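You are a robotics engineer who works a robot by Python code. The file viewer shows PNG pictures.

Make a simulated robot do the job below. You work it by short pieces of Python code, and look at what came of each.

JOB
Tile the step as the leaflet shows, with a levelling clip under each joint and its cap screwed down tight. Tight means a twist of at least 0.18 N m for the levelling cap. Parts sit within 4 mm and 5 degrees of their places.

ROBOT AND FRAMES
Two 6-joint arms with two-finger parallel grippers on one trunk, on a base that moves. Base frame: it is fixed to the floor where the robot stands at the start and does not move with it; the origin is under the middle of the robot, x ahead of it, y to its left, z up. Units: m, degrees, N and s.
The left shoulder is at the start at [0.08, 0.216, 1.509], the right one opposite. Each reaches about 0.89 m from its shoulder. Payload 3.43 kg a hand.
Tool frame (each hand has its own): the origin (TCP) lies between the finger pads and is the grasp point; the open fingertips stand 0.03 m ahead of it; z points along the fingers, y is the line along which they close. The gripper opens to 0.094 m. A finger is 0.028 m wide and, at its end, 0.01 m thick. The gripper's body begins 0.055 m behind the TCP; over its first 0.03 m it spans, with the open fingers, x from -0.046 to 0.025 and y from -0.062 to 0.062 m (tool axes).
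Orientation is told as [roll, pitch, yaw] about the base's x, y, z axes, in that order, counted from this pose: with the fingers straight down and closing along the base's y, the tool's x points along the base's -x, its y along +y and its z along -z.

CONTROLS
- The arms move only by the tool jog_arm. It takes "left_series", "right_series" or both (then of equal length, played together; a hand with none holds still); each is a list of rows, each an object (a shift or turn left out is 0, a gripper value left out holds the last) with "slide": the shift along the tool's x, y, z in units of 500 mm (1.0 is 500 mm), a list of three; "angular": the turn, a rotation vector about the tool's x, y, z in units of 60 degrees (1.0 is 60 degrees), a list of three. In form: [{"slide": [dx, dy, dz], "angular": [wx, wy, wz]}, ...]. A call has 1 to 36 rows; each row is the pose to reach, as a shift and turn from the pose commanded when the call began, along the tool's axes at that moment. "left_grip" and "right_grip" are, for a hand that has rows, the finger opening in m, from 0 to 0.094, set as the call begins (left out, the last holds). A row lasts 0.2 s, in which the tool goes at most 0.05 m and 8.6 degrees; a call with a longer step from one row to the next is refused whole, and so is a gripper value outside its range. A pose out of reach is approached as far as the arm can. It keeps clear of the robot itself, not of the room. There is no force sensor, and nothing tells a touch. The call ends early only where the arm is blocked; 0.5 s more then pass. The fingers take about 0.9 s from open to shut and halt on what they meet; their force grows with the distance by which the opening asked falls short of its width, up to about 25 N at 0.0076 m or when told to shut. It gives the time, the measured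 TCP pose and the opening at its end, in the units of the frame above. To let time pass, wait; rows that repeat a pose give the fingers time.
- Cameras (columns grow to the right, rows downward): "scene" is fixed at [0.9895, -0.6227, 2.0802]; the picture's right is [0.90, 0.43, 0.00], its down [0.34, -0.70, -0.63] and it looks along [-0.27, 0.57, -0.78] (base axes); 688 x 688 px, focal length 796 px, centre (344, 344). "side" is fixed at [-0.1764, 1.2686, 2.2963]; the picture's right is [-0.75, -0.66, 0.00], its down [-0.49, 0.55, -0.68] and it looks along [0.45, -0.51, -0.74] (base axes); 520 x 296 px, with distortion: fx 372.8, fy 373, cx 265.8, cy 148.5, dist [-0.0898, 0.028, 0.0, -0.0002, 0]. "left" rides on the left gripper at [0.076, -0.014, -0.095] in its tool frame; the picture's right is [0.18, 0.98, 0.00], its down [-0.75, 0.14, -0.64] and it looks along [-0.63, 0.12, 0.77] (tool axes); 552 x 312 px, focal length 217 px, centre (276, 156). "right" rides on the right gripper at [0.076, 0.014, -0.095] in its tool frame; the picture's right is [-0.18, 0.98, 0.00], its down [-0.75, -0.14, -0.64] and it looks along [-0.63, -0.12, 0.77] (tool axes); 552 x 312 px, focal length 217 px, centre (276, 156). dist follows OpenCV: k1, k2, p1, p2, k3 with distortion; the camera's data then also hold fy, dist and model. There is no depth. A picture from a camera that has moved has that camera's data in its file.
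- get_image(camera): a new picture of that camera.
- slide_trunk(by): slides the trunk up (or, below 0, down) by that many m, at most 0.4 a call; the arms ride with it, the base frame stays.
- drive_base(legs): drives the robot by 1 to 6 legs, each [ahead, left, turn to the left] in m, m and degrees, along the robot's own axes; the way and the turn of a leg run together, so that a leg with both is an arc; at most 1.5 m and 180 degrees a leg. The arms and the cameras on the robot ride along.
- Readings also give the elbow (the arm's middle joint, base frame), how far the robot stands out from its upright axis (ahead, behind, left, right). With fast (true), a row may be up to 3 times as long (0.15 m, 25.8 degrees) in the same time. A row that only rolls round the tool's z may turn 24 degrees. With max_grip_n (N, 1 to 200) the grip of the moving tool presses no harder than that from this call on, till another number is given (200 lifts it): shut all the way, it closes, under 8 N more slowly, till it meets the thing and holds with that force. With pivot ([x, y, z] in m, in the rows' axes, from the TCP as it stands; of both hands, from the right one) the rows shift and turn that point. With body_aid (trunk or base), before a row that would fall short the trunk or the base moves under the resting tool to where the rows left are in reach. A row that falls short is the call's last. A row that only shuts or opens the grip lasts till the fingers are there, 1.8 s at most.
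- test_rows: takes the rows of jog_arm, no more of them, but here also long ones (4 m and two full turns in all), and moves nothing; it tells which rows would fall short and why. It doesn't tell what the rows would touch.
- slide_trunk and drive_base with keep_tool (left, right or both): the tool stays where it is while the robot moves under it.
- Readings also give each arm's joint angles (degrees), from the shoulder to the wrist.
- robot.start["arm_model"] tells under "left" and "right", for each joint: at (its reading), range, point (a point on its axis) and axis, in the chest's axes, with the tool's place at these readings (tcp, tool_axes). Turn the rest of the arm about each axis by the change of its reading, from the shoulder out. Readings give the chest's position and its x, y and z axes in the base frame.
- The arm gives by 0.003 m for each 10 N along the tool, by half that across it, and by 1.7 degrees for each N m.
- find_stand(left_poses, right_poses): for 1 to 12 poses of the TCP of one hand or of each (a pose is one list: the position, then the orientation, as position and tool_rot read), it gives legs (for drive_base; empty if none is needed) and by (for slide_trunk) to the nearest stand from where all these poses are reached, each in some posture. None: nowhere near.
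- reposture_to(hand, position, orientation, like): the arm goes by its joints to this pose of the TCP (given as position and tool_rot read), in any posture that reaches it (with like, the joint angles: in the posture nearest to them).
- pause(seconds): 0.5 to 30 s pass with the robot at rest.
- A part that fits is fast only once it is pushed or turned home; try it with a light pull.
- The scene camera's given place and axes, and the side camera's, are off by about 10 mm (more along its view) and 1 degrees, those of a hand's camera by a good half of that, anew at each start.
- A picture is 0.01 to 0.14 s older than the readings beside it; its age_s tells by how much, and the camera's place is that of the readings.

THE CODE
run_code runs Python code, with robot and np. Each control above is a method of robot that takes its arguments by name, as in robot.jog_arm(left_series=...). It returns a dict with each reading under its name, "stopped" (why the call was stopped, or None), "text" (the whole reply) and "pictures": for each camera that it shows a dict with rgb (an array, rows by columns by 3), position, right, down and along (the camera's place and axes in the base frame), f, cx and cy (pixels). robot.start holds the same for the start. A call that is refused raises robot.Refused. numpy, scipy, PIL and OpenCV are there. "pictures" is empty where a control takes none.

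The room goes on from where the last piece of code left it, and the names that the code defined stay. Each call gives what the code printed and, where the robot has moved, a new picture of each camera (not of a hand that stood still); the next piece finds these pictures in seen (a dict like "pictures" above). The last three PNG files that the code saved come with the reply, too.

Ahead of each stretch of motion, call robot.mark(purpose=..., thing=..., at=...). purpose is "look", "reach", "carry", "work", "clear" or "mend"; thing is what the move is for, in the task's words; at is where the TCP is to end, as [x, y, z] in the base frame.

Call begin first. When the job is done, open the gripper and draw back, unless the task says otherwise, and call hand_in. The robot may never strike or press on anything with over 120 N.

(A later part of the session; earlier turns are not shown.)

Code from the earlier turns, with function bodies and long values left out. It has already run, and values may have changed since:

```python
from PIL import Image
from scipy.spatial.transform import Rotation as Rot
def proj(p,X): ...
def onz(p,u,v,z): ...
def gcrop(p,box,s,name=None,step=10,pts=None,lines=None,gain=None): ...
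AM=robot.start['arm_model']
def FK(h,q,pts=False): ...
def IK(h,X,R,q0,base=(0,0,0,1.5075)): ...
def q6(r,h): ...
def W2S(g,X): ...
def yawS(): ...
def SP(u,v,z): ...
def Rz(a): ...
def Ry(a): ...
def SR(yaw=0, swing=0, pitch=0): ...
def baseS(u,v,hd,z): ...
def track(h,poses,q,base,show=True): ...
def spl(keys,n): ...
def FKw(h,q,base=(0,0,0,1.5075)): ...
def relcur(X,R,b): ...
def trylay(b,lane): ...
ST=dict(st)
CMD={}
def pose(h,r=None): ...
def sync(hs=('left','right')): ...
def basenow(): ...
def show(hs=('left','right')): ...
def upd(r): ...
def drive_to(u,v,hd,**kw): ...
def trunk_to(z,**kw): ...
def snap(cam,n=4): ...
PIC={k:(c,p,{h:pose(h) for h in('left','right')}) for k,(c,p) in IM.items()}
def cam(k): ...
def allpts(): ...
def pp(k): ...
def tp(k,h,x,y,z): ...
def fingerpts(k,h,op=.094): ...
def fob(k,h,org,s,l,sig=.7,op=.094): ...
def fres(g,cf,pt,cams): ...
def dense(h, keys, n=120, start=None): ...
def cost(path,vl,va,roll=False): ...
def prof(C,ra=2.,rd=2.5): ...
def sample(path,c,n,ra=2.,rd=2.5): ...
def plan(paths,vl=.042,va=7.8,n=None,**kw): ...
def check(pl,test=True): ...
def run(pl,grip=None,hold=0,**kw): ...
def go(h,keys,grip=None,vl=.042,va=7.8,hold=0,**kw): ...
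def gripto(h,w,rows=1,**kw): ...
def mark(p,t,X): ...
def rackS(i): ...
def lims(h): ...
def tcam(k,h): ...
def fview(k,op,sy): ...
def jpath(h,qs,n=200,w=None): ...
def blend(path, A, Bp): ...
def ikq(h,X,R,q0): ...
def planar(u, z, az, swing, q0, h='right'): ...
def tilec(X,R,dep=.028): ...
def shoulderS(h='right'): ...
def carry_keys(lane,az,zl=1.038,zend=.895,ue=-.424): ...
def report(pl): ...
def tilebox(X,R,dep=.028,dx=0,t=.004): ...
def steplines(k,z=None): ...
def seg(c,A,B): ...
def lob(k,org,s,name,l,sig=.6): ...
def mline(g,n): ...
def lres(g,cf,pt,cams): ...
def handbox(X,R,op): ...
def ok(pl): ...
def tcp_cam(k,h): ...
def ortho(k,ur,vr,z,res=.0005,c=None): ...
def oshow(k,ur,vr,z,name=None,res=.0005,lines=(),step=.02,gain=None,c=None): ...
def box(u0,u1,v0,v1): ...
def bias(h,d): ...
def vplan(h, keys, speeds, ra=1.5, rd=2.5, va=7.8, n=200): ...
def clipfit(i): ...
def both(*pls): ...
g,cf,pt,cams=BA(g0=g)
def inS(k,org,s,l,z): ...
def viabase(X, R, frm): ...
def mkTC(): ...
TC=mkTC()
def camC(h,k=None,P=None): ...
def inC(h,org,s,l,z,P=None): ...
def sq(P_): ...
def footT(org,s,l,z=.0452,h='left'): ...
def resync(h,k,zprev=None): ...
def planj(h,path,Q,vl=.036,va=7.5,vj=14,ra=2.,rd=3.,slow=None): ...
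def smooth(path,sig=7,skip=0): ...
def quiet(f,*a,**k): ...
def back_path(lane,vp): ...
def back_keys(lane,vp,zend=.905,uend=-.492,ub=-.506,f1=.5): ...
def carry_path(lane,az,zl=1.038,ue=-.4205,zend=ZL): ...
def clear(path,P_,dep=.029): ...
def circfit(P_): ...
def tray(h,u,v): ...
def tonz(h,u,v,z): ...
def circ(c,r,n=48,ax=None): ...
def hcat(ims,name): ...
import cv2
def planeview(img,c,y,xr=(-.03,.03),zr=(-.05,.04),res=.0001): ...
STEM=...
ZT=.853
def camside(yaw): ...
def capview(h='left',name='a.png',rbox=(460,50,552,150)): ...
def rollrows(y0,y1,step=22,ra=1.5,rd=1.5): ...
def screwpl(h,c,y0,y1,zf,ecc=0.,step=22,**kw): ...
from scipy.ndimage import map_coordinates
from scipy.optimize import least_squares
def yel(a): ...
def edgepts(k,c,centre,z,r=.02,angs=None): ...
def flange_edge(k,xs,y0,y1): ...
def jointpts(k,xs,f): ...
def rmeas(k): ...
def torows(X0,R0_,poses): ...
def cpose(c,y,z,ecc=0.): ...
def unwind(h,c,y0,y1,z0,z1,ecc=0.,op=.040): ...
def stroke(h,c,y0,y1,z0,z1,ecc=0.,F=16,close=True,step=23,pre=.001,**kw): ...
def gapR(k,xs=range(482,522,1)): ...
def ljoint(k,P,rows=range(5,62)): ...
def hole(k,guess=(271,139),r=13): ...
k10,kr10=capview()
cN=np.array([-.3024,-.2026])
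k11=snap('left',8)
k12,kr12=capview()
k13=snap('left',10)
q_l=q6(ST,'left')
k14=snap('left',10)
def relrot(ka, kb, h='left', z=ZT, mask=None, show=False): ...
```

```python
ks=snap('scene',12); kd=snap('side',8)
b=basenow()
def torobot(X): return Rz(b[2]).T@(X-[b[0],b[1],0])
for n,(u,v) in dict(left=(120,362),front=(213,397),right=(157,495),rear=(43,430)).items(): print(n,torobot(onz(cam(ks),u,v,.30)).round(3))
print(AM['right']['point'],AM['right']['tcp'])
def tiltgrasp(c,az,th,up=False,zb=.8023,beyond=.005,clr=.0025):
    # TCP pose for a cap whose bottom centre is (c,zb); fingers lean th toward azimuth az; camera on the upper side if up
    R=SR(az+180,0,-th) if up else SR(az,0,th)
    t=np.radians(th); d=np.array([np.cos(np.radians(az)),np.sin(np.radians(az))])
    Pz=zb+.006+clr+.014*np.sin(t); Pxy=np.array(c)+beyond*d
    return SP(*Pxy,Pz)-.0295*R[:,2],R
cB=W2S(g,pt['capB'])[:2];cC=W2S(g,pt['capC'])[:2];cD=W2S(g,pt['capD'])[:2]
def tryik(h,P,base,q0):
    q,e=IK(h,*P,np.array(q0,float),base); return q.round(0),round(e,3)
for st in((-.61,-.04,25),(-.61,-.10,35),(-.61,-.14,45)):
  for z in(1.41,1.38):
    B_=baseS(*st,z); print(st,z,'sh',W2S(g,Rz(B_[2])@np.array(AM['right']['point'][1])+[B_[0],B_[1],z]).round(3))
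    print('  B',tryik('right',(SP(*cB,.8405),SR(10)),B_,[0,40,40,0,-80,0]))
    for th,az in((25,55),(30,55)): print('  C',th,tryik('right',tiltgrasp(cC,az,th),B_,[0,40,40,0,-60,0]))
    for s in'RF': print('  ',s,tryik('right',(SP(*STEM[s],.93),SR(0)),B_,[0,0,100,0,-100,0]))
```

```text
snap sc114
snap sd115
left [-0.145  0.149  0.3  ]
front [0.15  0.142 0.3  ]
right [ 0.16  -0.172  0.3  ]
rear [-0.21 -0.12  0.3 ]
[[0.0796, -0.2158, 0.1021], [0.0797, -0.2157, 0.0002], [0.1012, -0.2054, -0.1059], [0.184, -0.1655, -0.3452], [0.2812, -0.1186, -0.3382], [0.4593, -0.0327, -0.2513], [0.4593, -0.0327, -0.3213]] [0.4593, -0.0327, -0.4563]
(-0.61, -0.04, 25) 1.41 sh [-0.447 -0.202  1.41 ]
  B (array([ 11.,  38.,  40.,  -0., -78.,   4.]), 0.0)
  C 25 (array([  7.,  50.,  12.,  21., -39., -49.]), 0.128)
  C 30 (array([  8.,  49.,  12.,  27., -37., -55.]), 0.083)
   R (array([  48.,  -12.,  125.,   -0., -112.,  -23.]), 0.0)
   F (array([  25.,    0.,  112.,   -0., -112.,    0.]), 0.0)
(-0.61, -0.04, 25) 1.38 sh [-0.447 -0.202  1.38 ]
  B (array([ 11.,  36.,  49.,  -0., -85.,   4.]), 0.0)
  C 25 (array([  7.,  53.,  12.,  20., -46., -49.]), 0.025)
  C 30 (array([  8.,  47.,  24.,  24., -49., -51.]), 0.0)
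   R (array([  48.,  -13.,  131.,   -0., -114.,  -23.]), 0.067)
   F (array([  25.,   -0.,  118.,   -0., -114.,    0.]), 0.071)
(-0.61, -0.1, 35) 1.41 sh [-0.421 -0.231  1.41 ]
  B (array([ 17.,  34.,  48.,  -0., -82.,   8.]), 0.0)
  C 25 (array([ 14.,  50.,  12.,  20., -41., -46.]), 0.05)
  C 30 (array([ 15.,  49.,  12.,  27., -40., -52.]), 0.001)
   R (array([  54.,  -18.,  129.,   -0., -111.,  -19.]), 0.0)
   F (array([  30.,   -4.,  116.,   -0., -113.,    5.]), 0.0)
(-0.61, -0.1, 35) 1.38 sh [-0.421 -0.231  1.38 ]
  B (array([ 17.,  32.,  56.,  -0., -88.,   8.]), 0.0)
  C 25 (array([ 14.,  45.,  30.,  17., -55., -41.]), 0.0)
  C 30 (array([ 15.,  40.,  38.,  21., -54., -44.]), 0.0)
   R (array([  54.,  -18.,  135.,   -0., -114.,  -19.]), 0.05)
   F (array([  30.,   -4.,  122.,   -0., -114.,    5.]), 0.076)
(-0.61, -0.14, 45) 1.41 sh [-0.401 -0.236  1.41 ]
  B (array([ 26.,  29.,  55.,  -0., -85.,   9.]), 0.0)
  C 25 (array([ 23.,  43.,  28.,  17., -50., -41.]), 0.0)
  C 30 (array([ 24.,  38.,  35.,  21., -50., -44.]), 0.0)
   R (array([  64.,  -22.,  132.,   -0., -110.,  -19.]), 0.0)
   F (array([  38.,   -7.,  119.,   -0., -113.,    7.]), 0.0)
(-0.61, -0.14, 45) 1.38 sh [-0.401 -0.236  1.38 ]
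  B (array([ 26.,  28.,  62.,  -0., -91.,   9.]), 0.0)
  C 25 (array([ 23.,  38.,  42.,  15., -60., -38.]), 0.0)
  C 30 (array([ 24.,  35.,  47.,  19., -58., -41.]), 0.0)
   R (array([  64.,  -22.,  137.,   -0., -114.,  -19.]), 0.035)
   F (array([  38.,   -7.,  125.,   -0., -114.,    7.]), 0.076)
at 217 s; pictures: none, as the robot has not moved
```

```python
def armpts(h,q,base):
    x,r,P_=FK(h,q,True); Rb=Rz(base[2]); f=lambda p:W2S(g,Rb@p+[base[0],base[1],base[3]])
    return [f(P_[1]),f(P_[2]),f(P_[4]),f(x)]
for st in((-.73,.52,-65),(-.70,.42,-40),(-.68,.35,-20),(-.66,.36,-30)):
  for z in(1.25,):
    B_=baseS(*st,z); print(st,z,'sh',W2S(g,Rz(B_[2])@np.array(AM['left']['point'][1])+[B_[0],B_[1],z]).round(3))
    for th,az in((54,-65),(60,-60)):
      for q0 in([0,50,40,60,-60,120],[0,50,40,-60,-60,-120],[0,50,40,60,-60,-120],[0,50,40,-60,-60,120],[0,50,40,120,60,0],[0,50,40,-120,60,0]):
        q,e=IK('left',*tiltgrasp(cD,az,th,True),np.array(q0,float),B_)
        if e<.01: print('   ',th,az,q.round(0),[p.round(3) for p in armpts('left',q,B_)[1:]])
```

```text
(-0.73, 0.52, -65) 1.25 sh [-0.501  0.539  1.25 ]
    54 -65 [ 64.  42.  47.  52. -68. 105.] [array([-0.231,  0.534,  1.005]), array([0.085, 0.529, 0.96 ]), array([0.155, 0.379, 0.839])]
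    54 -65 [ 64.  42.  47.  52. -68. 105.] [array([-0.231,  0.534,  1.005]), array([0.085, 0.529, 0.96 ]), array([0.155, 0.379, 0.839])]
    54 -65 [  64.   42.   47. -128.   68.  -75.] [array([-0.231,  0.534,  1.005]), array([0.085, 0.529, 0.96 ]), array([0.155, 0.379, 0.839])]
    60 -60 [ 64.  37.  52.  57. -63. 105.] [array([-0.253,  0.536,  0.984]), array([0.064, 0.533, 0.94 ]), array([0.153, 0.38 , 0.838])]
    60 -60 [  64.   37.   52. -123.   63.  -75.] [array([-0.253,  0.536,  0.984]), array([0.064, 0.533, 0.94 ]), array([0.153, 0.38 , 0.838])]
    60 -60 [ 64.  37.  52.  57. -63. 105.] [array([-0.253,  0.536,  0.984]), array([0.064, 0.533, 0.94 ]), array([0.153, 0.38 , 0.838])]
    60 -60 [ 64.  37.  52.  57. -63. 105.] [array([-0.253,  0.536,  0.984]), array([0.064, 0.533, 0.94 ]), array([0.153, 0.38 , 0.838])]
    60 -60 [  64.   37.   52. -123.   63.  -75.] [array([-0.253,  0.536,  0.984]), array([0.064, 0.533, 0.94 ]), array([0.153, 0.38 , 0.838])]
(-0.7, 0.42, -40) 1.25 sh [-0.5    0.534  1.25 ]
    54 -65 [ 40.  42.  47.  52. -69. 105.] [array([-0.231,  0.532,  1.004]), array([0.085, 0.529, 0.96 ]), array([0.155, 0.379, 0.839])]
    54 -65 [ 40.  42.  47.  52. -69. 105.] [array([-0.231,  0.532,  1.004]), array([0.085, 0.529, 0.96 ]), array([0.155, 0.379, 0.839])]
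    54 -65 [  40.   42.   47. -128.   69.  -76.] [array([-0.231,  0.532,  1.005]), array([0.085, 0.529, 0.96 ]), array([0.155, 0.379, 0.839])]
    60 -60 [ 40.  37.  52.  57. -64. 105.] [array([-0.253,  0.534,  0.983]), array([0.064, 0.533, 0.94 ]), array([0.153, 0.38 , 0.838])]
    60 -60 [ 40.  37.  52.  57. -64. 105.] [array([-0.253,  0.534,  0.983]), array([0.064, 0.533, 0.94 ]), array([0.153, 0.38 , 0.838])]
    60 -60 [  40.   37.   52. -123.   64.  -75.] [array([-0.253,  0.534,  0.983]), array([0.064, 0.533, 0.94 ]), array([0.153, 0.38 , 0.838])]
(-0.68, 0.35, -20) 1.25 sh [-0.531  0.525  1.25 ]
    54 -65 [ 20.  54.  22.  56. -62.  93.] [array([-0.216,  0.527,  1.069]), array([0.085, 0.529, 0.96 ]), array([0.155, 0.379, 0.839])]
    54 -65 [ 20.  54.  22.  56. -62.  93.] [array([-0.216,  0.527,  1.069]), array([0.085, 0.529, 0.96 ]), array([0.155, 0.379, 0.839])]
    54 -65 [  20.   54.   22. -124.   62.  -87.] [array([-0.215,  0.527,  1.069]), array([0.085, 0.529, 0.96 ]), array([0.155, 0.379, 0.839])]
    60 -60 [ 21.  46.  35.  61. -60.  97.] [array([-0.244,  0.529,  1.027]), array([0.064, 0.533, 0.94 ]), array([0.153, 0.38 , 0.838])]
    60 -60 [ 21.  46.  35.  61. -60.  97.] [array([-0.244,  0.529,  1.027]), array([0.064, 0.533, 0.94 ]), array([0.153, 0.38 , 0.838])]
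    60 -60 [  21.   46.   34. -119.   60.  -83.] [array([-0.244,  0.529,  1.027]), array([0.064, 0.533, 0.94 ]), array([0.153, 0.38 , 0.838])]
(-0.66, 0.36, -30) 1.25 sh [-0.483  0.507  1.25 ]
    54 -65 [ 32.  38.  55.  51. -73. 106.] [array([-0.233,  0.517,  0.985]), array([0.085, 0.529, 0.96 ]), array([0.155, 0.379, 0.839])]
    54 -65 [ 32.  38.  55.  51. -73. 106.] [array([-0.233,  0.517,  0.985]), array([0.085, 0.529, 0.96 ]), array([0.155, 0.379, 0.839])]
    54 -65 [  32.   38.   55. -129.   73.  -74.] [array([-0.233,  0.517,  0.985]), array([0.085, 0.529, 0.96 ]), array([0.155, 0.379, 0.839])]
    60 -60 [ 33.  33.  59.  56. -68. 106.] [array([-0.254,  0.518,  0.967]), array([0.064, 0.533, 0.94 ]), array([0.153, 0.38 , 0.838])]
    60 -60 [ 33.  33.  59.  56. -68. 106.] [array([-0.254,  0.518,  0.967]), array([0.064, 0.533, 0.94 ]), array([0.153, 0.38 , 0.838])]
    60 -60 [  33.   33.   59. -124.   68.  -74.] [array([-0.254,  0.518,  0.967]), array([0.064, 0.533, 0.94 ]), array([0.153, 0.38 , 0.838])]
at 217 s; pictures: none, as the robot has not moved
```

```python
def TR(yaw,az,th):
    a=np.radians(az+yawS()); ax=np.array([np.sin(a),-np.cos(a),0]); return Rot.from_rotvec(ax*np.radians(th)).as_matrix()@SR(yaw)
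print(np.abs(TR(20,20,30)-SR(20,0,30)).max(),np.abs(TR(200,20,30)-SR(200,0,-30)).max())
pl=vplan('left',[(SP(*cN,.912),SR(-130)),(SP(cN[0]-.008,cN[1]+.012,.94),TR(-120,-20,3)),(SP(-.36,.10,.965),TR(-30,0,20))],[.02,.025,.042])
check(pl,False)
if ok(pl):
    mark('clear','levelling cap',pl['left'][-1][0]); run(pl)
    STE=(-.615,-.02,35)
    a=baseS(*STE,0); b=basenow(); D=Rz(a[2]-b[2]); Xr=D@(CMD['right'][0]-[b[0],b[1],0])+[a[0],a[1],0]; Xl=D@(CMD['left'][0]-[b[0],b[1],0])+[a[0],a[1],0]
    print(W2S(g,Xr),W2S(g,Xl))
```

```text
1.1102230246251565e-16 1.1760598929115174e-16
left 17 rows  err 0.0 maxstep [5. 3. 8. 1. 3. 6.] min [ -29.   -3.   65.   -1. -103.  -99.] max [  7.  29. 119.   1. -95. -33.]
   end q [  7.  -3. 119.   1. -97. -33.]
left S [-0.3599  0.1009  0.9658] rot [10.0, -17.2, -23.9] open 0.0454 q [  6.7  -2.7 119.6   1.5 -97.  -33.4] | dev mm [0.1 0.9 0.8] deg(tool) [ 0.31  0.03 -0.01]
t 220.4 base [0.0102 0.1751 4.6518 1.4118] stopped None
[-0.0752 -0.0037  0.96  ] [-0.3784  0.4574  0.965 ]
at 220 s; pictures: scene, left, side
```

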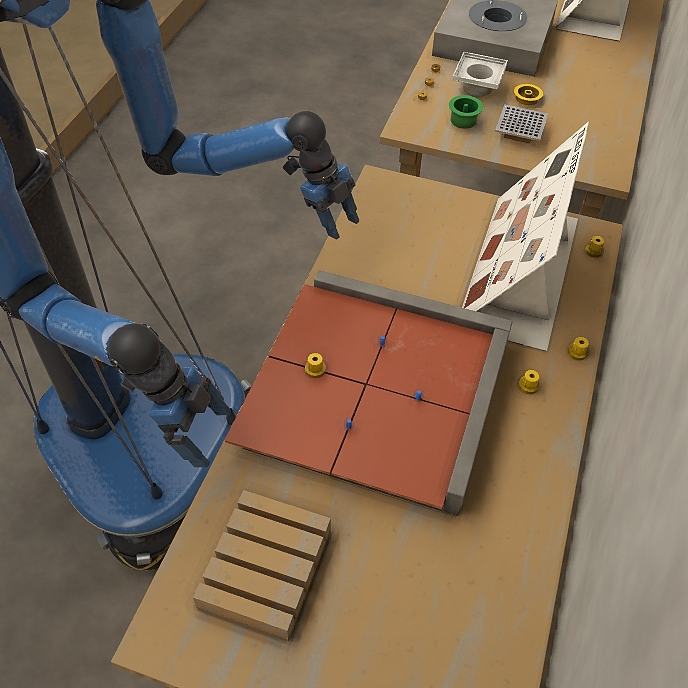

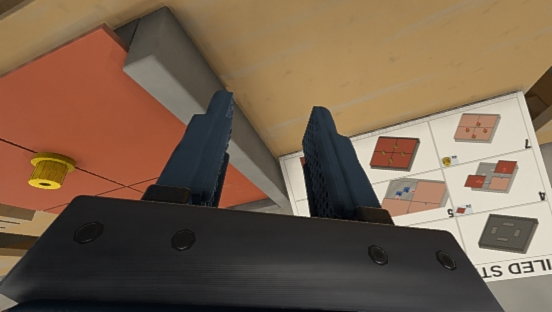

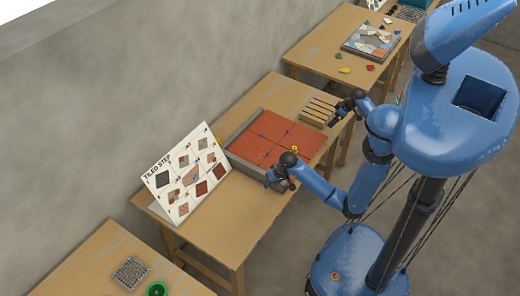

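```python
ks1=snap('scene',12)
a=oshow('sc78',(-.43,.02),(-.43,.02),ZT,res=.0007,lines=[box(-.403,0,-.403,0)])
b_=oshow(ks1,(-.43,.02),(-.43,.02),ZT,res=.0007,lines=[box(-.403,0,-.403,0)])
hcat([a,b_],'a.png')
mark('reach','levelling cap',Xr)
drive_to(*STE); show(); print(shoulderS('right'))
```

```text
snap sc116
wanted [ 0.2189  0.3146 42.6525] leg [0.2517 0.0449] 38.00071658286035
left S [-0.3791  0.4595  0.9645] rot [10.1, -17.1, 14.1] open 0.0454 q [  6.7  -2.7 119.5   1.5 -97.  -33.4] | dev mm [0. 0. 0.] deg(tool) [0. 0. 0.]
right S [-0.0733 -0.0027  0.9585] rot [0.2, -24.8, 50.6] open 0.0938 q [ 18.2  -6.3 120.9  10.8 -92.  -23.4] | dev mm [0. 0. 0.] deg(tool) [0. 0. 0.]
t 222.9 base [ 0.2204  0.3164 42.8117  1.4117] stopped None
[-0.4239 -0.1489  1.4119]
at 223 s; pictures: scene, right, left, side, a.png
```

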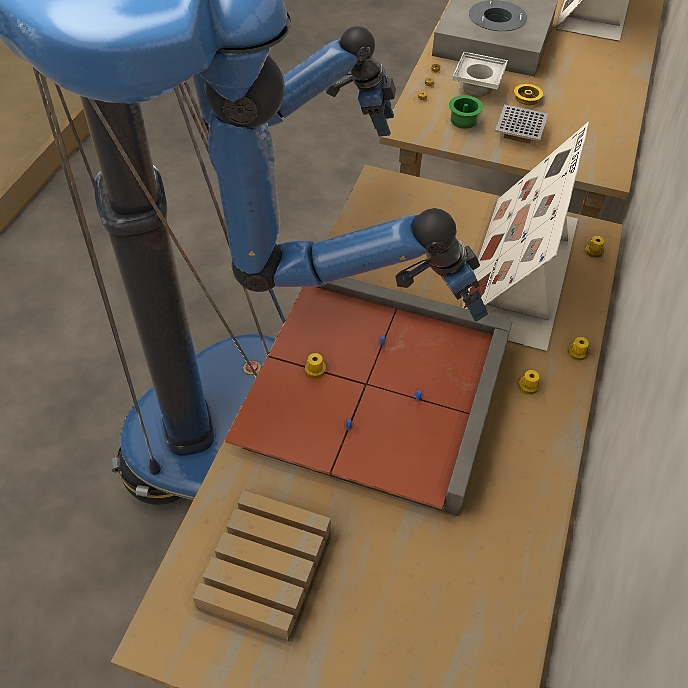

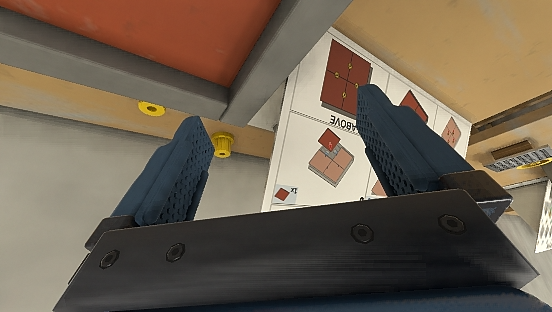

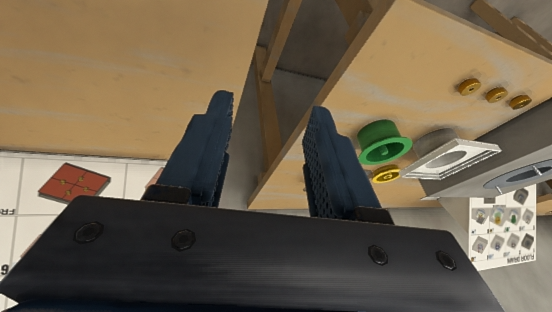

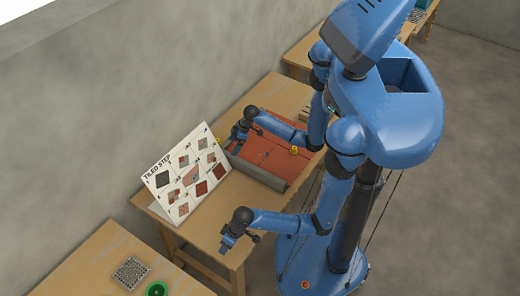

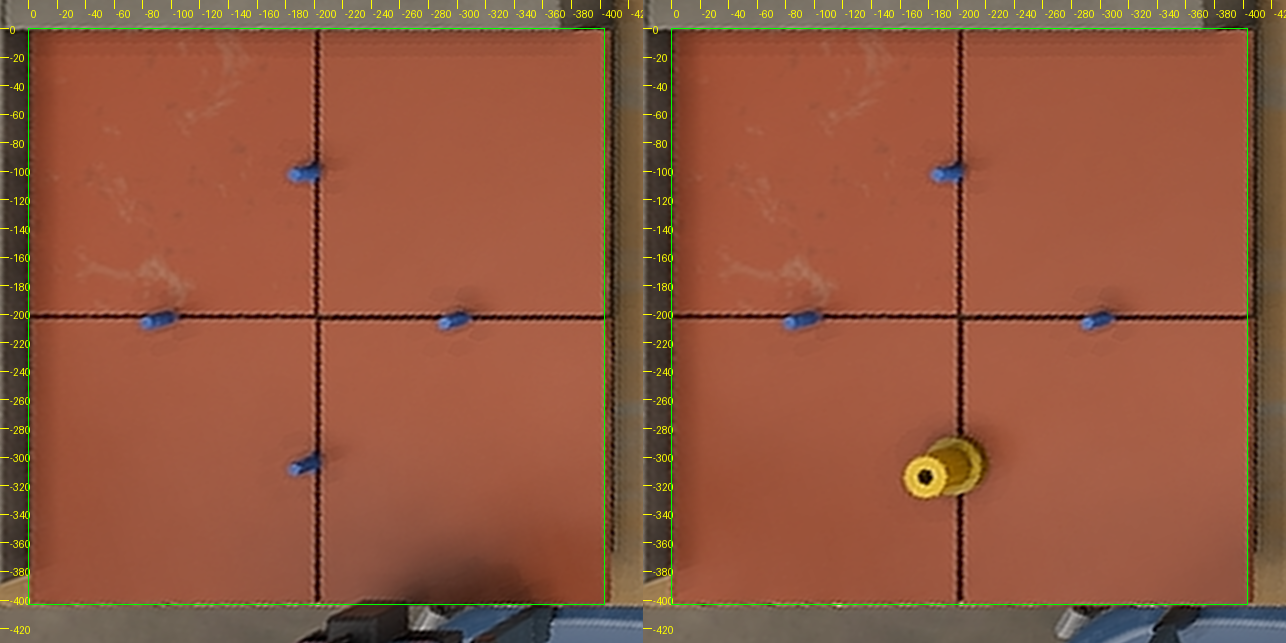

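```python
kr=snap('right',10); ks2=snap('scene',8)
print(tcp_cam(kr,'right'),W2S(g,CMD['right'][0]))
c=cam(kr)
a=gcrop(PIC[kr][1],(125,85,255,170),7,pts=[proj(c,pt['capB']),proj(c,pt['capC']),proj(c,SP(0,0,.874)),proj(c,SP(0,0,ZT))],gain=.8); a.save('a.png')
c2=cam(ks2)
gcrop(PIC[ks2][1],(510,325,600,400),10,'b.png',pts=[proj(c2,pt['capB']),proj(c2,pt['capC'])],gain=.9)
```

```text
snap R117
snap sc118
[-0.0717 -0.0018  0.9591] [-0.0733 -0.0027  0.9585]
at 223 s; pictures: a.png, b.png
```

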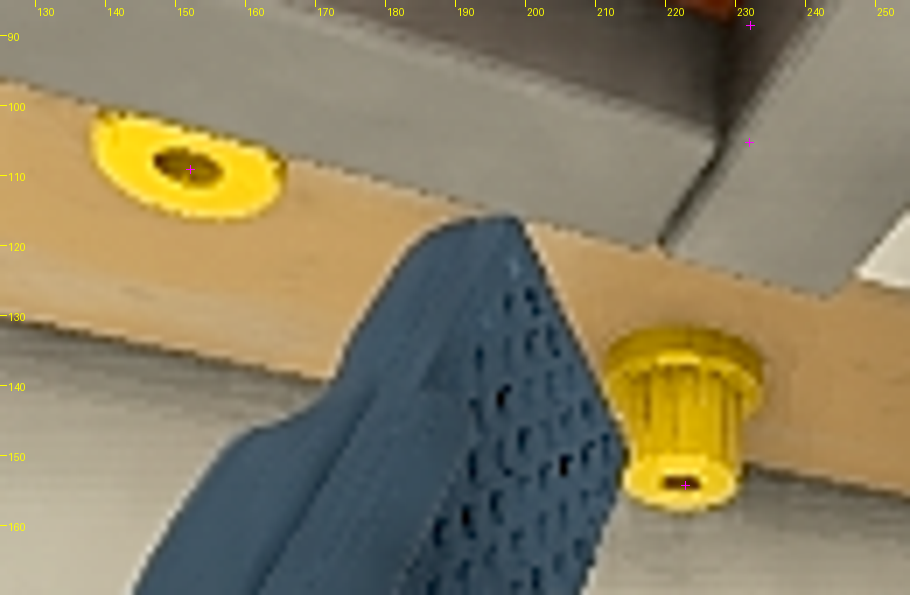

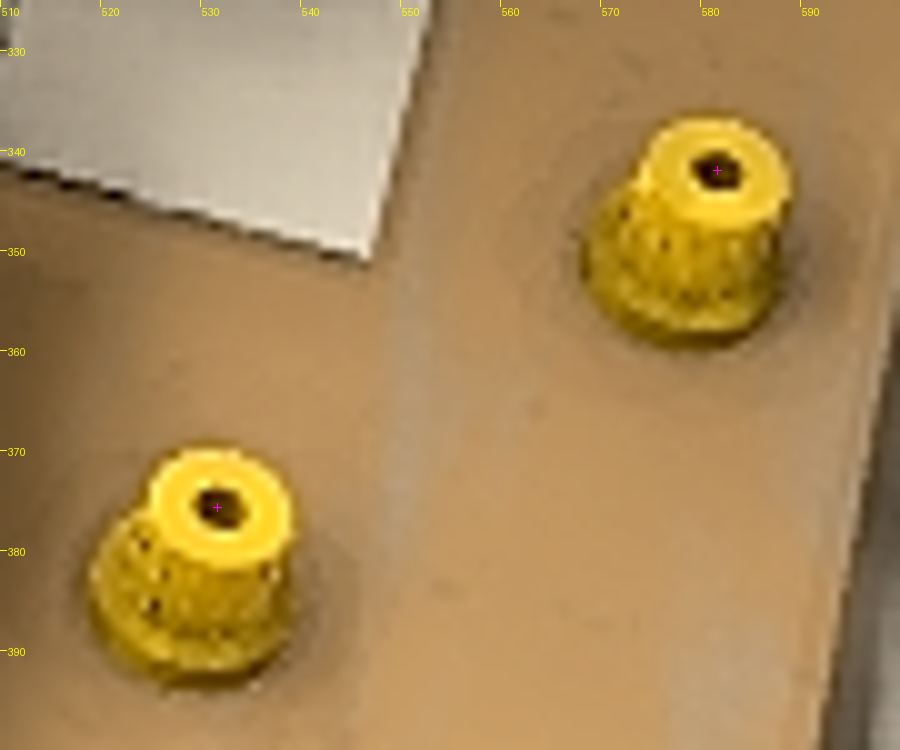

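```python
X_=W2S(g,CMD['right'][0]); yB=90
pl=vplan('right',[(SP(.02,-.05,.945),TR(72,25,10)),(SP(cB[0]-.004,cB[1],.90),SR(yB)),(SP(*cB,.872),SR(yB)),(SP(*cB,.8408),SR(yB))],[.04,.035,.025,.015])
check(pl,False)
for X,R in pl['right']:
    f,b_=handbox(X,R,.055); print(W2S(g,X).round(3),'tips z',f[:,2].min().round(3),'u',f[:,0].min().round(3),f[:,0].max().round(3),'vmax',max(f[:,1].max(),b_[:,1].max()).round(3))
print(ok(pl))
```

```text
right 13 rows  err 0.0 maxstep [ 2.  6. 12.  3.  4.  8.] min [  19.   -5.   55.   -0. -102.  -81.] max [ 26.  30. 120.  11. -84. -26.]
   end q [ 26.  30.  55.  -0. -84. -81.]
[-0.067 -0.007  0.958] tips z 0.925 u -0.125 -0.023 vmax 0.051
[-0.05  -0.019  0.957] tips z 0.923 u -0.108 -0.006 vmax 0.041
[-0.031 -0.03   0.955] tips z 0.919 u -0.088 0.014 vmax 0.03
[-0.01  -0.04   0.951] tips z 0.915 u -0.068 0.035 vmax 0.02
[ 0.011 -0.048  0.947] tips z 0.911 u -0.046 0.057 vmax 0.012
[ 0.035 -0.053  0.94 ] tips z 0.906 u -0.02 0.082 vmax 0.003
[ 0.064 -0.059  0.927] tips z 0.894 u 0.011 0.11 vmax -0.007
[ 0.085 -0.063  0.906] tips z 0.876 u 0.037 0.132 vmax -0.015
[ 0.091 -0.063  0.883] tips z 0.853 u 0.044 0.139 vmax -0.017
[ 0.092 -0.063  0.865] tips z 0.835 u 0.045 0.14 vmax -0.017
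[ 0.092 -0.063  0.852] tips z 0.822 u 0.045 0.14 vmax -0.017
[ 0.092 -0.063  0.844] tips z 0.814 u 0.045 0.14 vmax -0.017
[ 0.092 -0.063  0.841] tips z 0.811 u 0.045 0.14 vmax -0.017
True
at 223 s; pictures: scene, side
```

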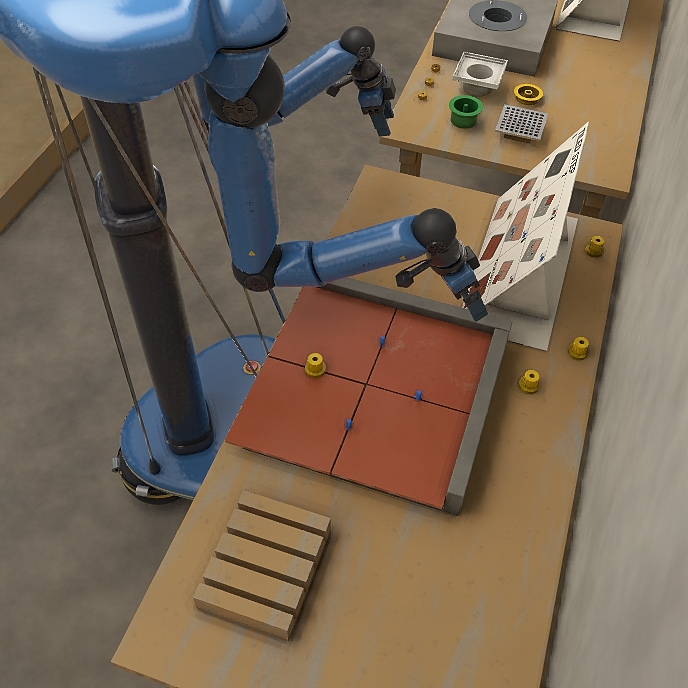

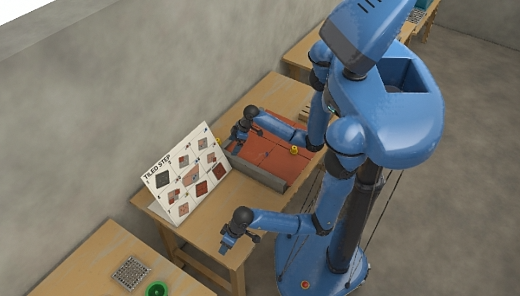

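```python
resync('right',kr,.96)
pl=vplan('right',[(SP(.025,-.052,.948),TR(72,25,10)),(SP(cB[0]-.003,cB[1],.908),SR(yB)),(SP(*cB,.872),SR(yB)),(SP(*cB,.8408),SR(yB))],[.04,.035,.025,.015])
mark('reach','levelling cap',pl['right'][-1][0]); run(pl,{'right':.05})
k=snap('right',8); print(tcp_cam(k,'right'))
p0=proj(TC['right'],[0,0,.005]); print(p0)
h_=hole(k,p0); print(h_,tonz('right',h_[0],h_[1],.005))
ls=[proj(TC['right'],circ((0,0,z),r)) for z,r in((.005,.014),(.005,.0053),(.0385,.02))]
gcrop(PIC[k][1],(210,50,360,190),6,'a.png',gain=.7,lines=ls)
```

```text
resync [-0.0733 -0.0027  0.9585] [-0.0717 -0.0018  0.9591] [-0.0725 -0.0023  0.9594]
right S [ 0.0901 -0.064   0.8407] rot [0.0, 0.0, 97.5] open 0.0508 q [ 25.5  29.3  55.3   0.  -84.4 -80.4] | dev mm [-1.9 -0.8 -0.1] deg(tool) [0.   0.   0.15]
t 226.4 base [ 0.2207  0.3145 42.7589  1.4114] stopped None
snap R119
[ 0.0911 -0.0619  0.8414]
[279.8294 146.095 ]
[272.5705 146.367    9.5992   7.5097] [ 0.0006 -0.004   0.005 ]
at 226 s; pictures: scene, right, side, a.png
```

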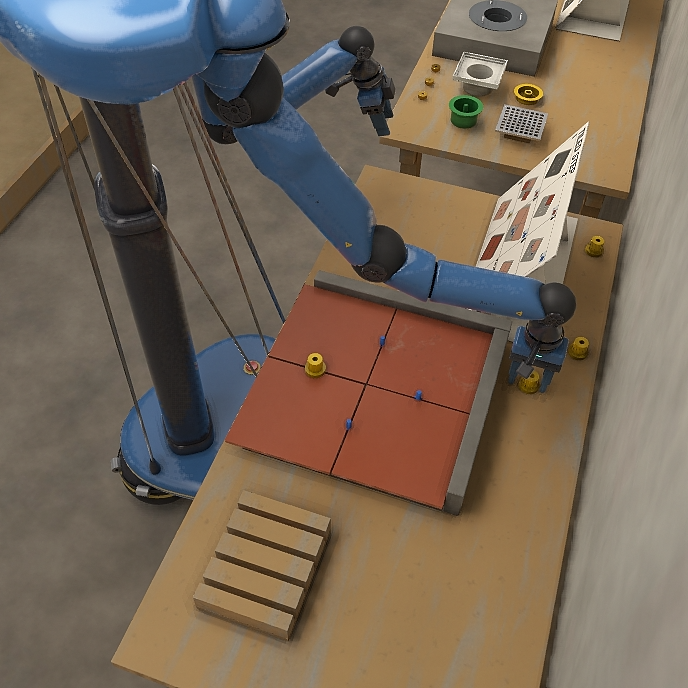

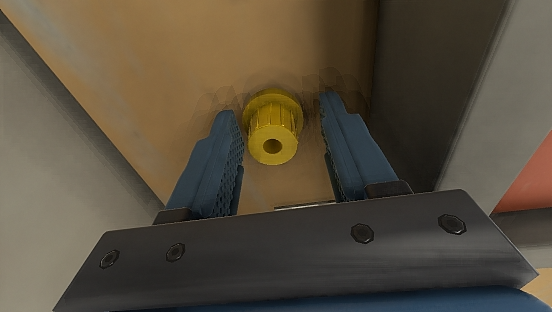

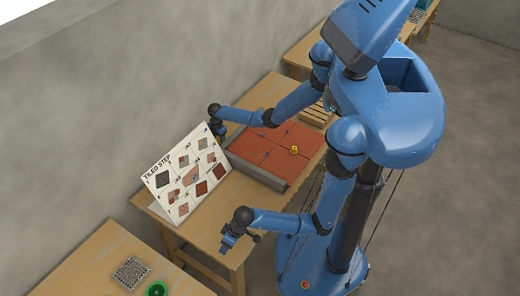

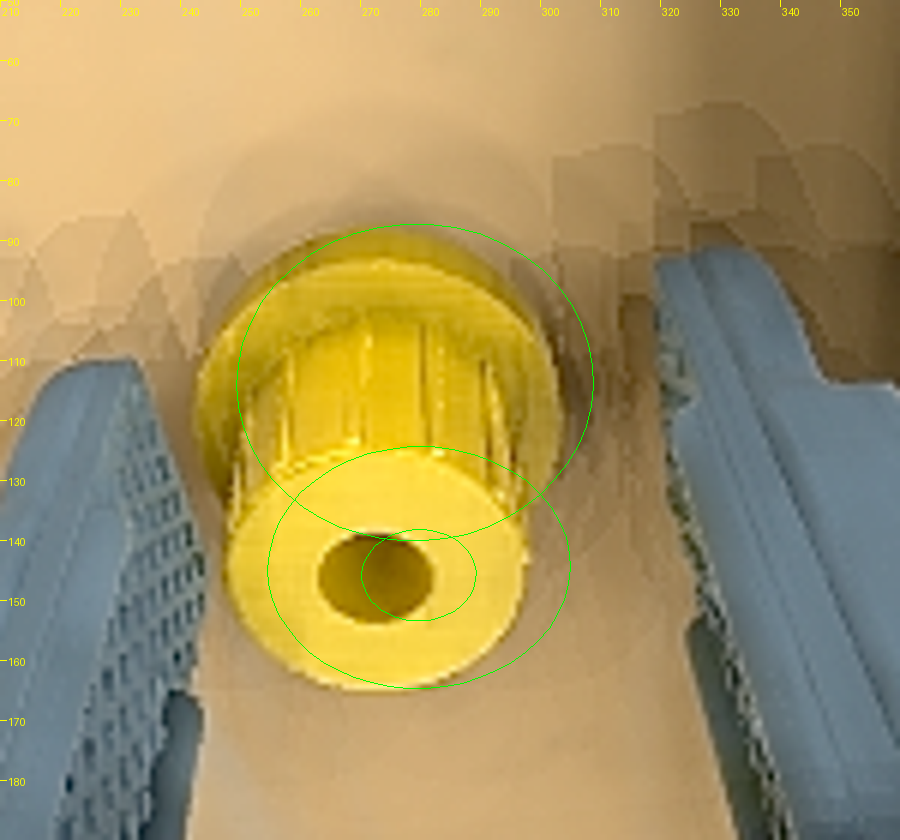

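```python
Xc,Rc=CMD['right']; T=(Xc+Rc@np.array([.0003,-.0038,0]),Rc)
mark('reach','levelling cap',T[0])
run({'right':[T]*5},{'right':0.},max_grip_n=14)
kB=snap('right',8); h_=hole(kB,p0); print(h_,tonz('right',h_[0],h_[1],.005))
gcrop(PIC[kB][1],(210,50,360,190),6,'a.png',gain=.7,lines=ls)
for s in 'RF':
    sh=shoulderS('right'); d=STEM[s]-sh[:2]; print(s,np.hypot(*d),np.degrees(np.arctan2(d[1],d[0])))
```

```text
right S [ 0.094  -0.063   0.8424] rot [0.0, 0.0, 97.5] open 0.0275 q [ 25.7  30.3  53.7   0.  -83.8 -80.5] | dev mm [-1.8  0.5  1.6] deg(tool) [0.   0.   0.15]
t 227.9 base [ 0.2205  0.3145 42.7589  1.4115] stopped None
snap R120
[280.1806 145.1472   9.3862   7.5638] [0.0006 0.0003 0.005 ]
R 0.27045557689289684 -34.58623480601787
F 0.32754750450042436 -8.837684970946258
at 228 s; pictures: scene, right, side, a.png
```

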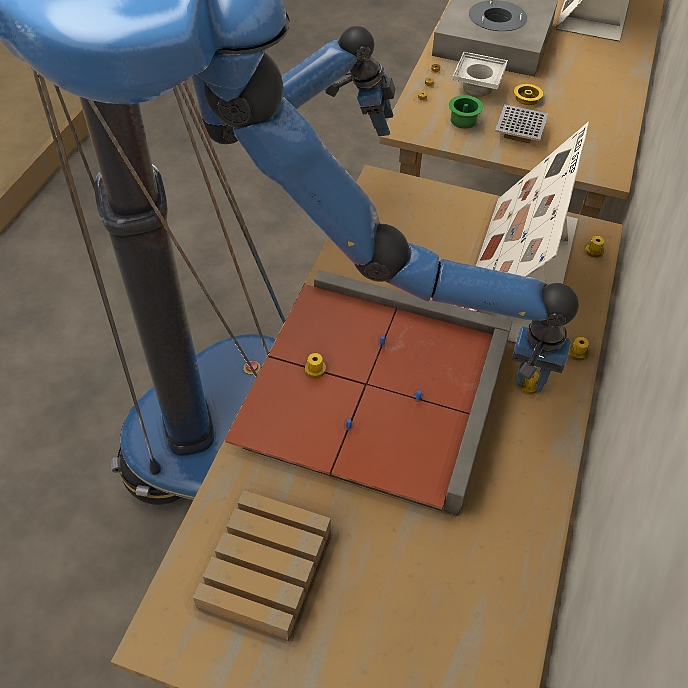

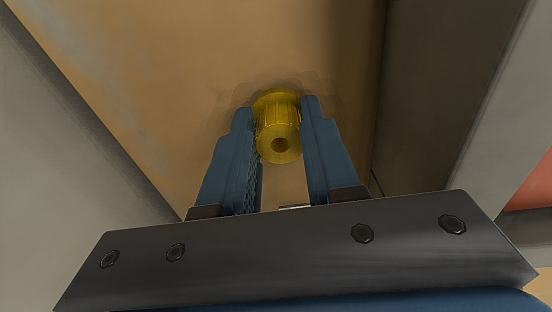

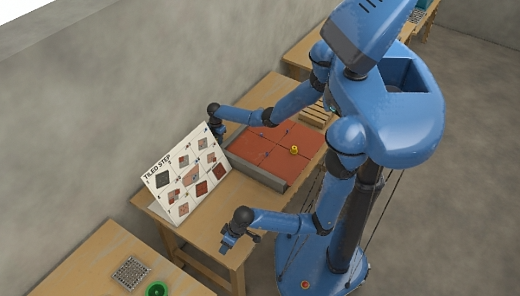

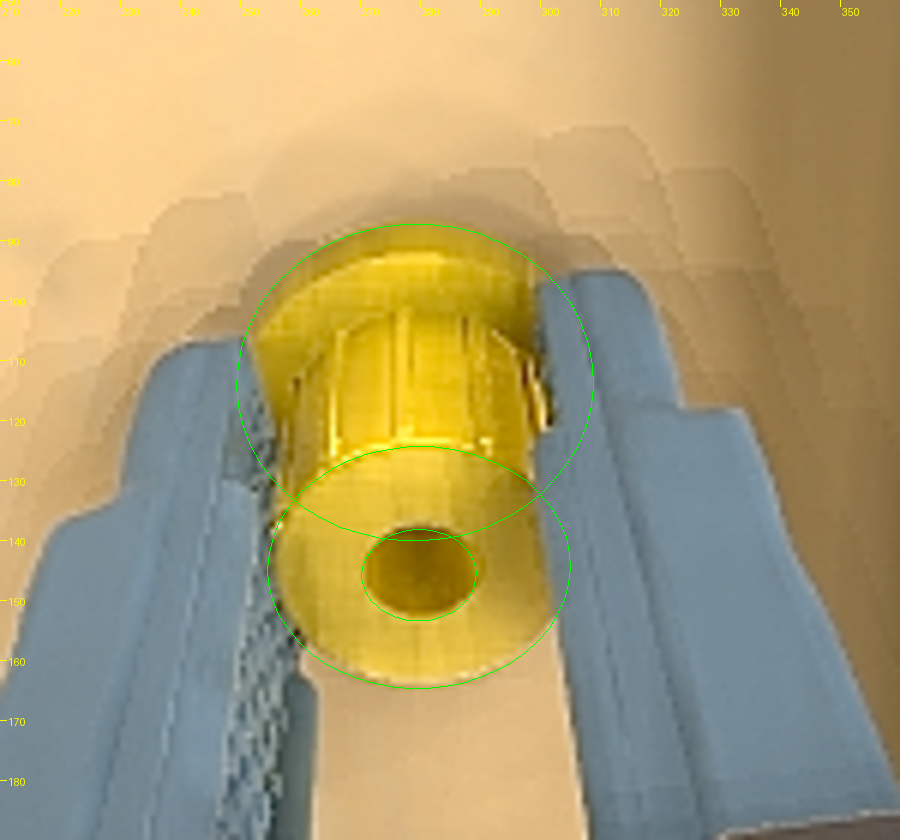

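```python
X_=W2S(g,CMD['right'][0]); yR=131
hv=STEM['R']-.024*camside(yR)
pl=vplan('right',[(SP(X_[0],X_[1]-.002,.875),SR(yB)),(SP(X_[0]-.018,X_[1]-.016,.922),SR(yB+5)),(SP(-.03,-.14,.935),SR(108)),(SP(*hv,.9275),SR(yR))],[.03,.035,.042,.04])
check(pl,False)
for X,R in pl['right']: print(W2S(g,X).round(3),end=' ')
if ok(pl):
    mark('carry','levelling cap',pl['right'][-1][0]); run(pl)
    k1=snap('right',8); print(hole(k1,p0)); gcrop(PIC[k1][1],(230,30,330,170),7,'a.png',gain=.8,pts=[proj(camC('right'),SP(*STEM['R'],.875))])
```

```text
right 14 rows  err 0.0 maxstep [ 7.  6. 10.  0.  7. 11.] min [  26.  -16.   56.   -0. -113. -164.] max [ 68.  30. 127.  -0. -86. -80.]
   end q [  68.  -16.  127.   -0. -111. -164.]
[ 0.096 -0.064  0.85 ] [ 0.096 -0.066  0.878] [ 0.087 -0.073  0.909] [ 0.062 -0.089  0.927] [ 0.026 -0.108  0.932] [-0.009 -0.128  0.935] [-0.043 -0.149  0.935] [-0.075 -0.171  0.935] [-0.106 -0.193  0.935] [-0.137 -0.217  0.934] [-0.167 -0.241  0.932] [-0.195 -0.265  0.93 ] [-0.212 -0.281  0.928] [-0.217 -0.286  0.928] right hand would fall short: row 12, 13, 14 (row 12: the arm would meet the robot's body; short by 0.02 m and 2.0 degrees; no clear posture reaches the last pose from here; it does with the base 0.0 m ahead and 0.1 to the left; with body_aid the robot looks for a place from which the rows are in reach)
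at 228 s; pictures: scene, side
```

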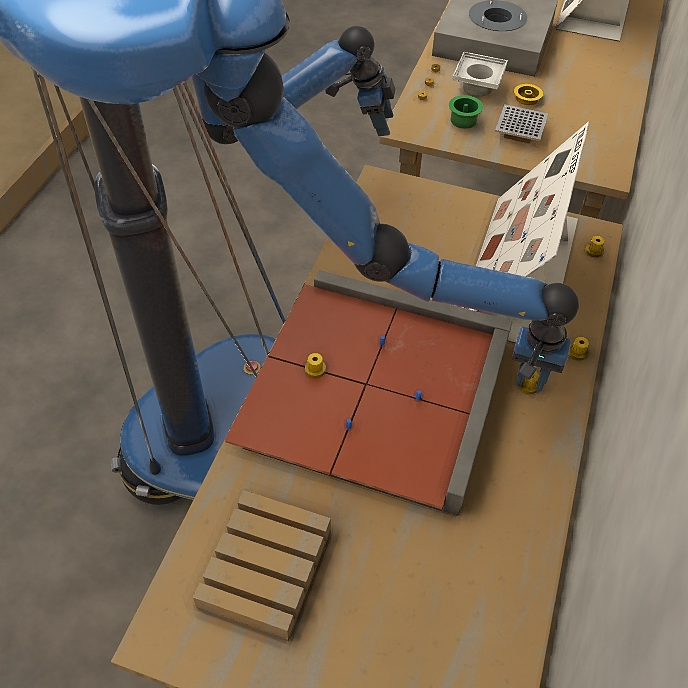

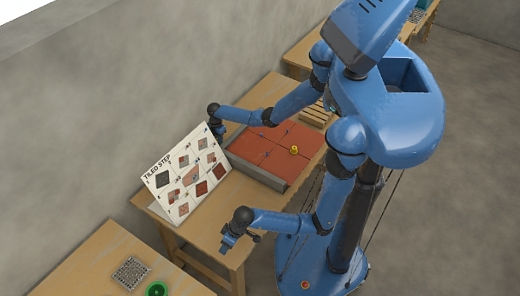

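```python
yF=158
hv=STEM['F']-.023*camside(yF)
pl=vplan('right',[(SP(X_[0],X_[1]-.002,.875),SR(yB+2)),(SP(X_[0]-.018,X_[1]-.016,.921),SR(yB+14)),(SP(-.01,-.13,.933),SR(128)),(SP(*hv,.926),SR(yF))],[.03,.035,.04,.035])
check(pl,False)
for X,R in pl['right']: print(W2S(g,X).round(3),end=' ')
t=dict(pl); t['right']=pl['right']+[cpose(STEM['F'],yF,.906),cpose(STEM['F'],yF-90,.89),cpose(STEM['F'],yF-170,.89)]
if ok(t):
    mark('carry','levelling cap',pl['right'][-1][0]); run(pl)
    k1=snap('right',8); print(hole(k1,p0)); gcrop(PIC[k1][1],(230,30,330,170),7,'a.png',gain=.8,pts=[proj(camC('right'),SP(*STEM['F'],.875))])
```

```text
right 12 rows  err 0.0 maxstep [ 3.  5.  9.  0.  7. 10.] min [  26.   -6.   56.   -0. -112. -166.] max [ 43.  30. 118.  -0. -86. -81.]
   end q [  43.   -6.  118.   -0. -112. -166.]
[ 0.096 -0.064  0.85 ] [ 0.096 -0.066  0.878] [ 0.087 -0.073  0.909] [ 0.071 -0.084  0.924] [ 0.045 -0.1    0.929] [ 0.014 -0.117  0.932] [-0.016 -0.133  0.933] [-0.044 -0.149  0.933] [-0.072 -0.165  0.932] [-0.099 -0.18   0.929] [-0.116 -0.19   0.927] [-0.122 -0.193  0.926] right S [-0.1228 -0.1944  0.9255] rot [-0.1, 0.2, 165.5] open 0.0274 q [  43.2   -6.5  118.3    0.1 -111.7 -165.9] | dev mm [-1.  -1.7 -0.5] deg(tool) [0.1  0.2  0.15]
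t 230.7 base [ 0.2206  0.3144 42.7589  1.4114] stopped None
snap R121
[280.3043 145.0989   9.5852   7.685 ]
at 231 s; pictures: scene, right, side, a.png
```

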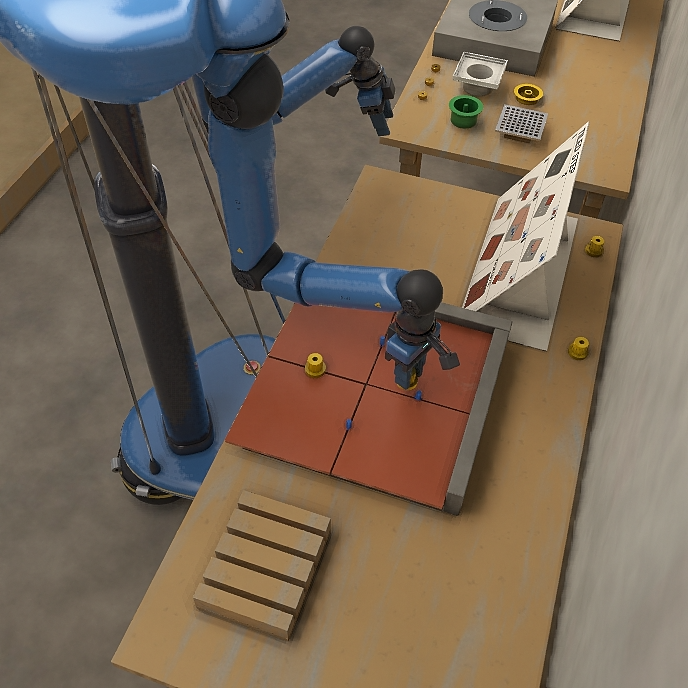

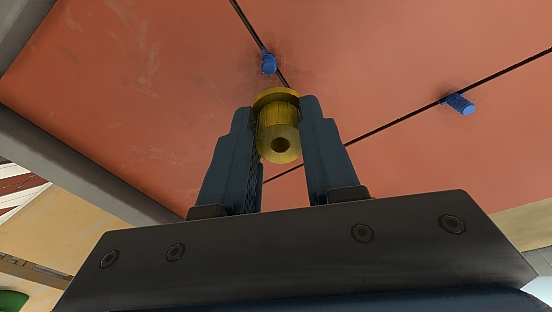

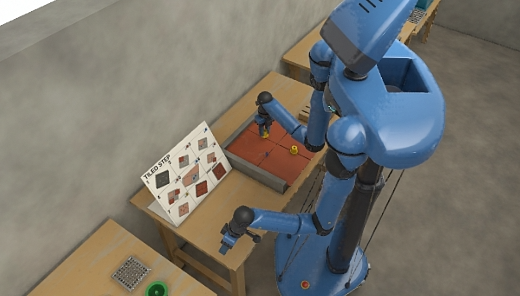

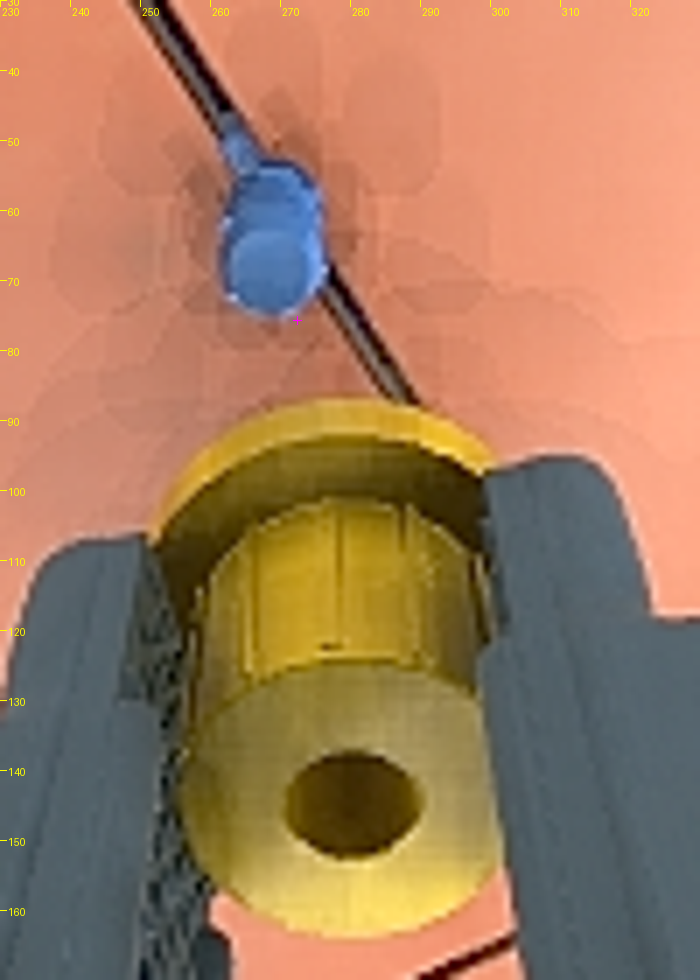

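```python
gcrop(PIC[k1][1],(250,42,290,84),16,'b.png',step=5,gain=1,pts=[(268.8,68.8)])
st=tonz('right',268.8,68.8,.0508); cp=tonz('right',280.3,145.1,.0057); print(st,cp)
Xc,Rc=CMD['right']; T=Xc+Rc@np.array([st[0]-cp[0],st[1]-cp[1],0]); tS=W2S(g,T); print(tS, tcp_cam(k1,'right'))
# check the height from the spacing of the two visible stems
c=camC('right')
for z in(.873,.875,.877): 
    a=W2S(g,onz(c,268.8,68.8,z)); b_=W2S(g,onz(c,469,110,z)); print(z,a,b_,np.linalg.norm(a-b_))
gcrop(PIC[k1][1],(435,85,485,125),14,'a.png',step=5,gain=1,pts=[(469,110)])
print(np.linalg.norm(STEM['F']-STEM['L']))
```

```text
[ 0.0279 -0.0014  0.0508] [0.0001 0.0003 0.0057]
[-0.0954 -0.2015  0.926 ] [-0.122  -0.1909  0.9254]
0.873 [-0.096  -0.2014  0.873 ] [-0.2009 -0.308   0.873 ] 0.1495673256399073
0.875 [-0.0955 -0.2018  0.875 ] [-0.1989 -0.307   0.875 ] 0.14749145892008
0.877 [-0.095  -0.2022  0.877 ] [-0.1969 -0.3059  0.877 ] 0.14541559220025257
0.14297811021271753
at 231 s; pictures: b.png, a.png
```

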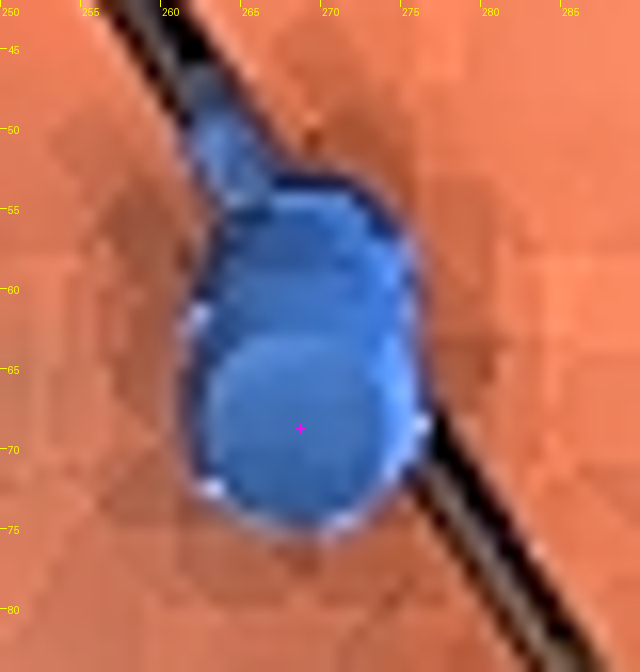

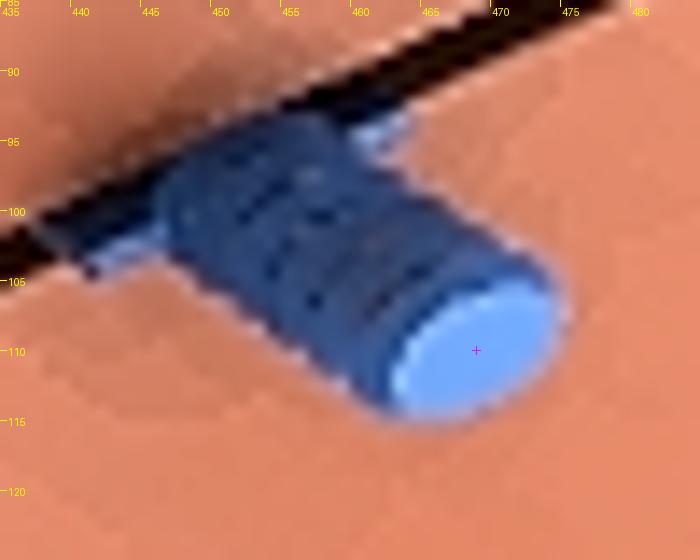

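```python
oshow(k1,(-.26,.03),(-.42,.03),ZT,'a.png',res=.0004,lines=[box(-.2,0,-.2,0),box(-.2,0,-.403,-.203),box(-.403,-.203,-.2,0),box(-.403,-.203,-.403,-.203)],c=camC('right',k1),gain=.8)
```

```text
at 231 s; pictures: a.png
```

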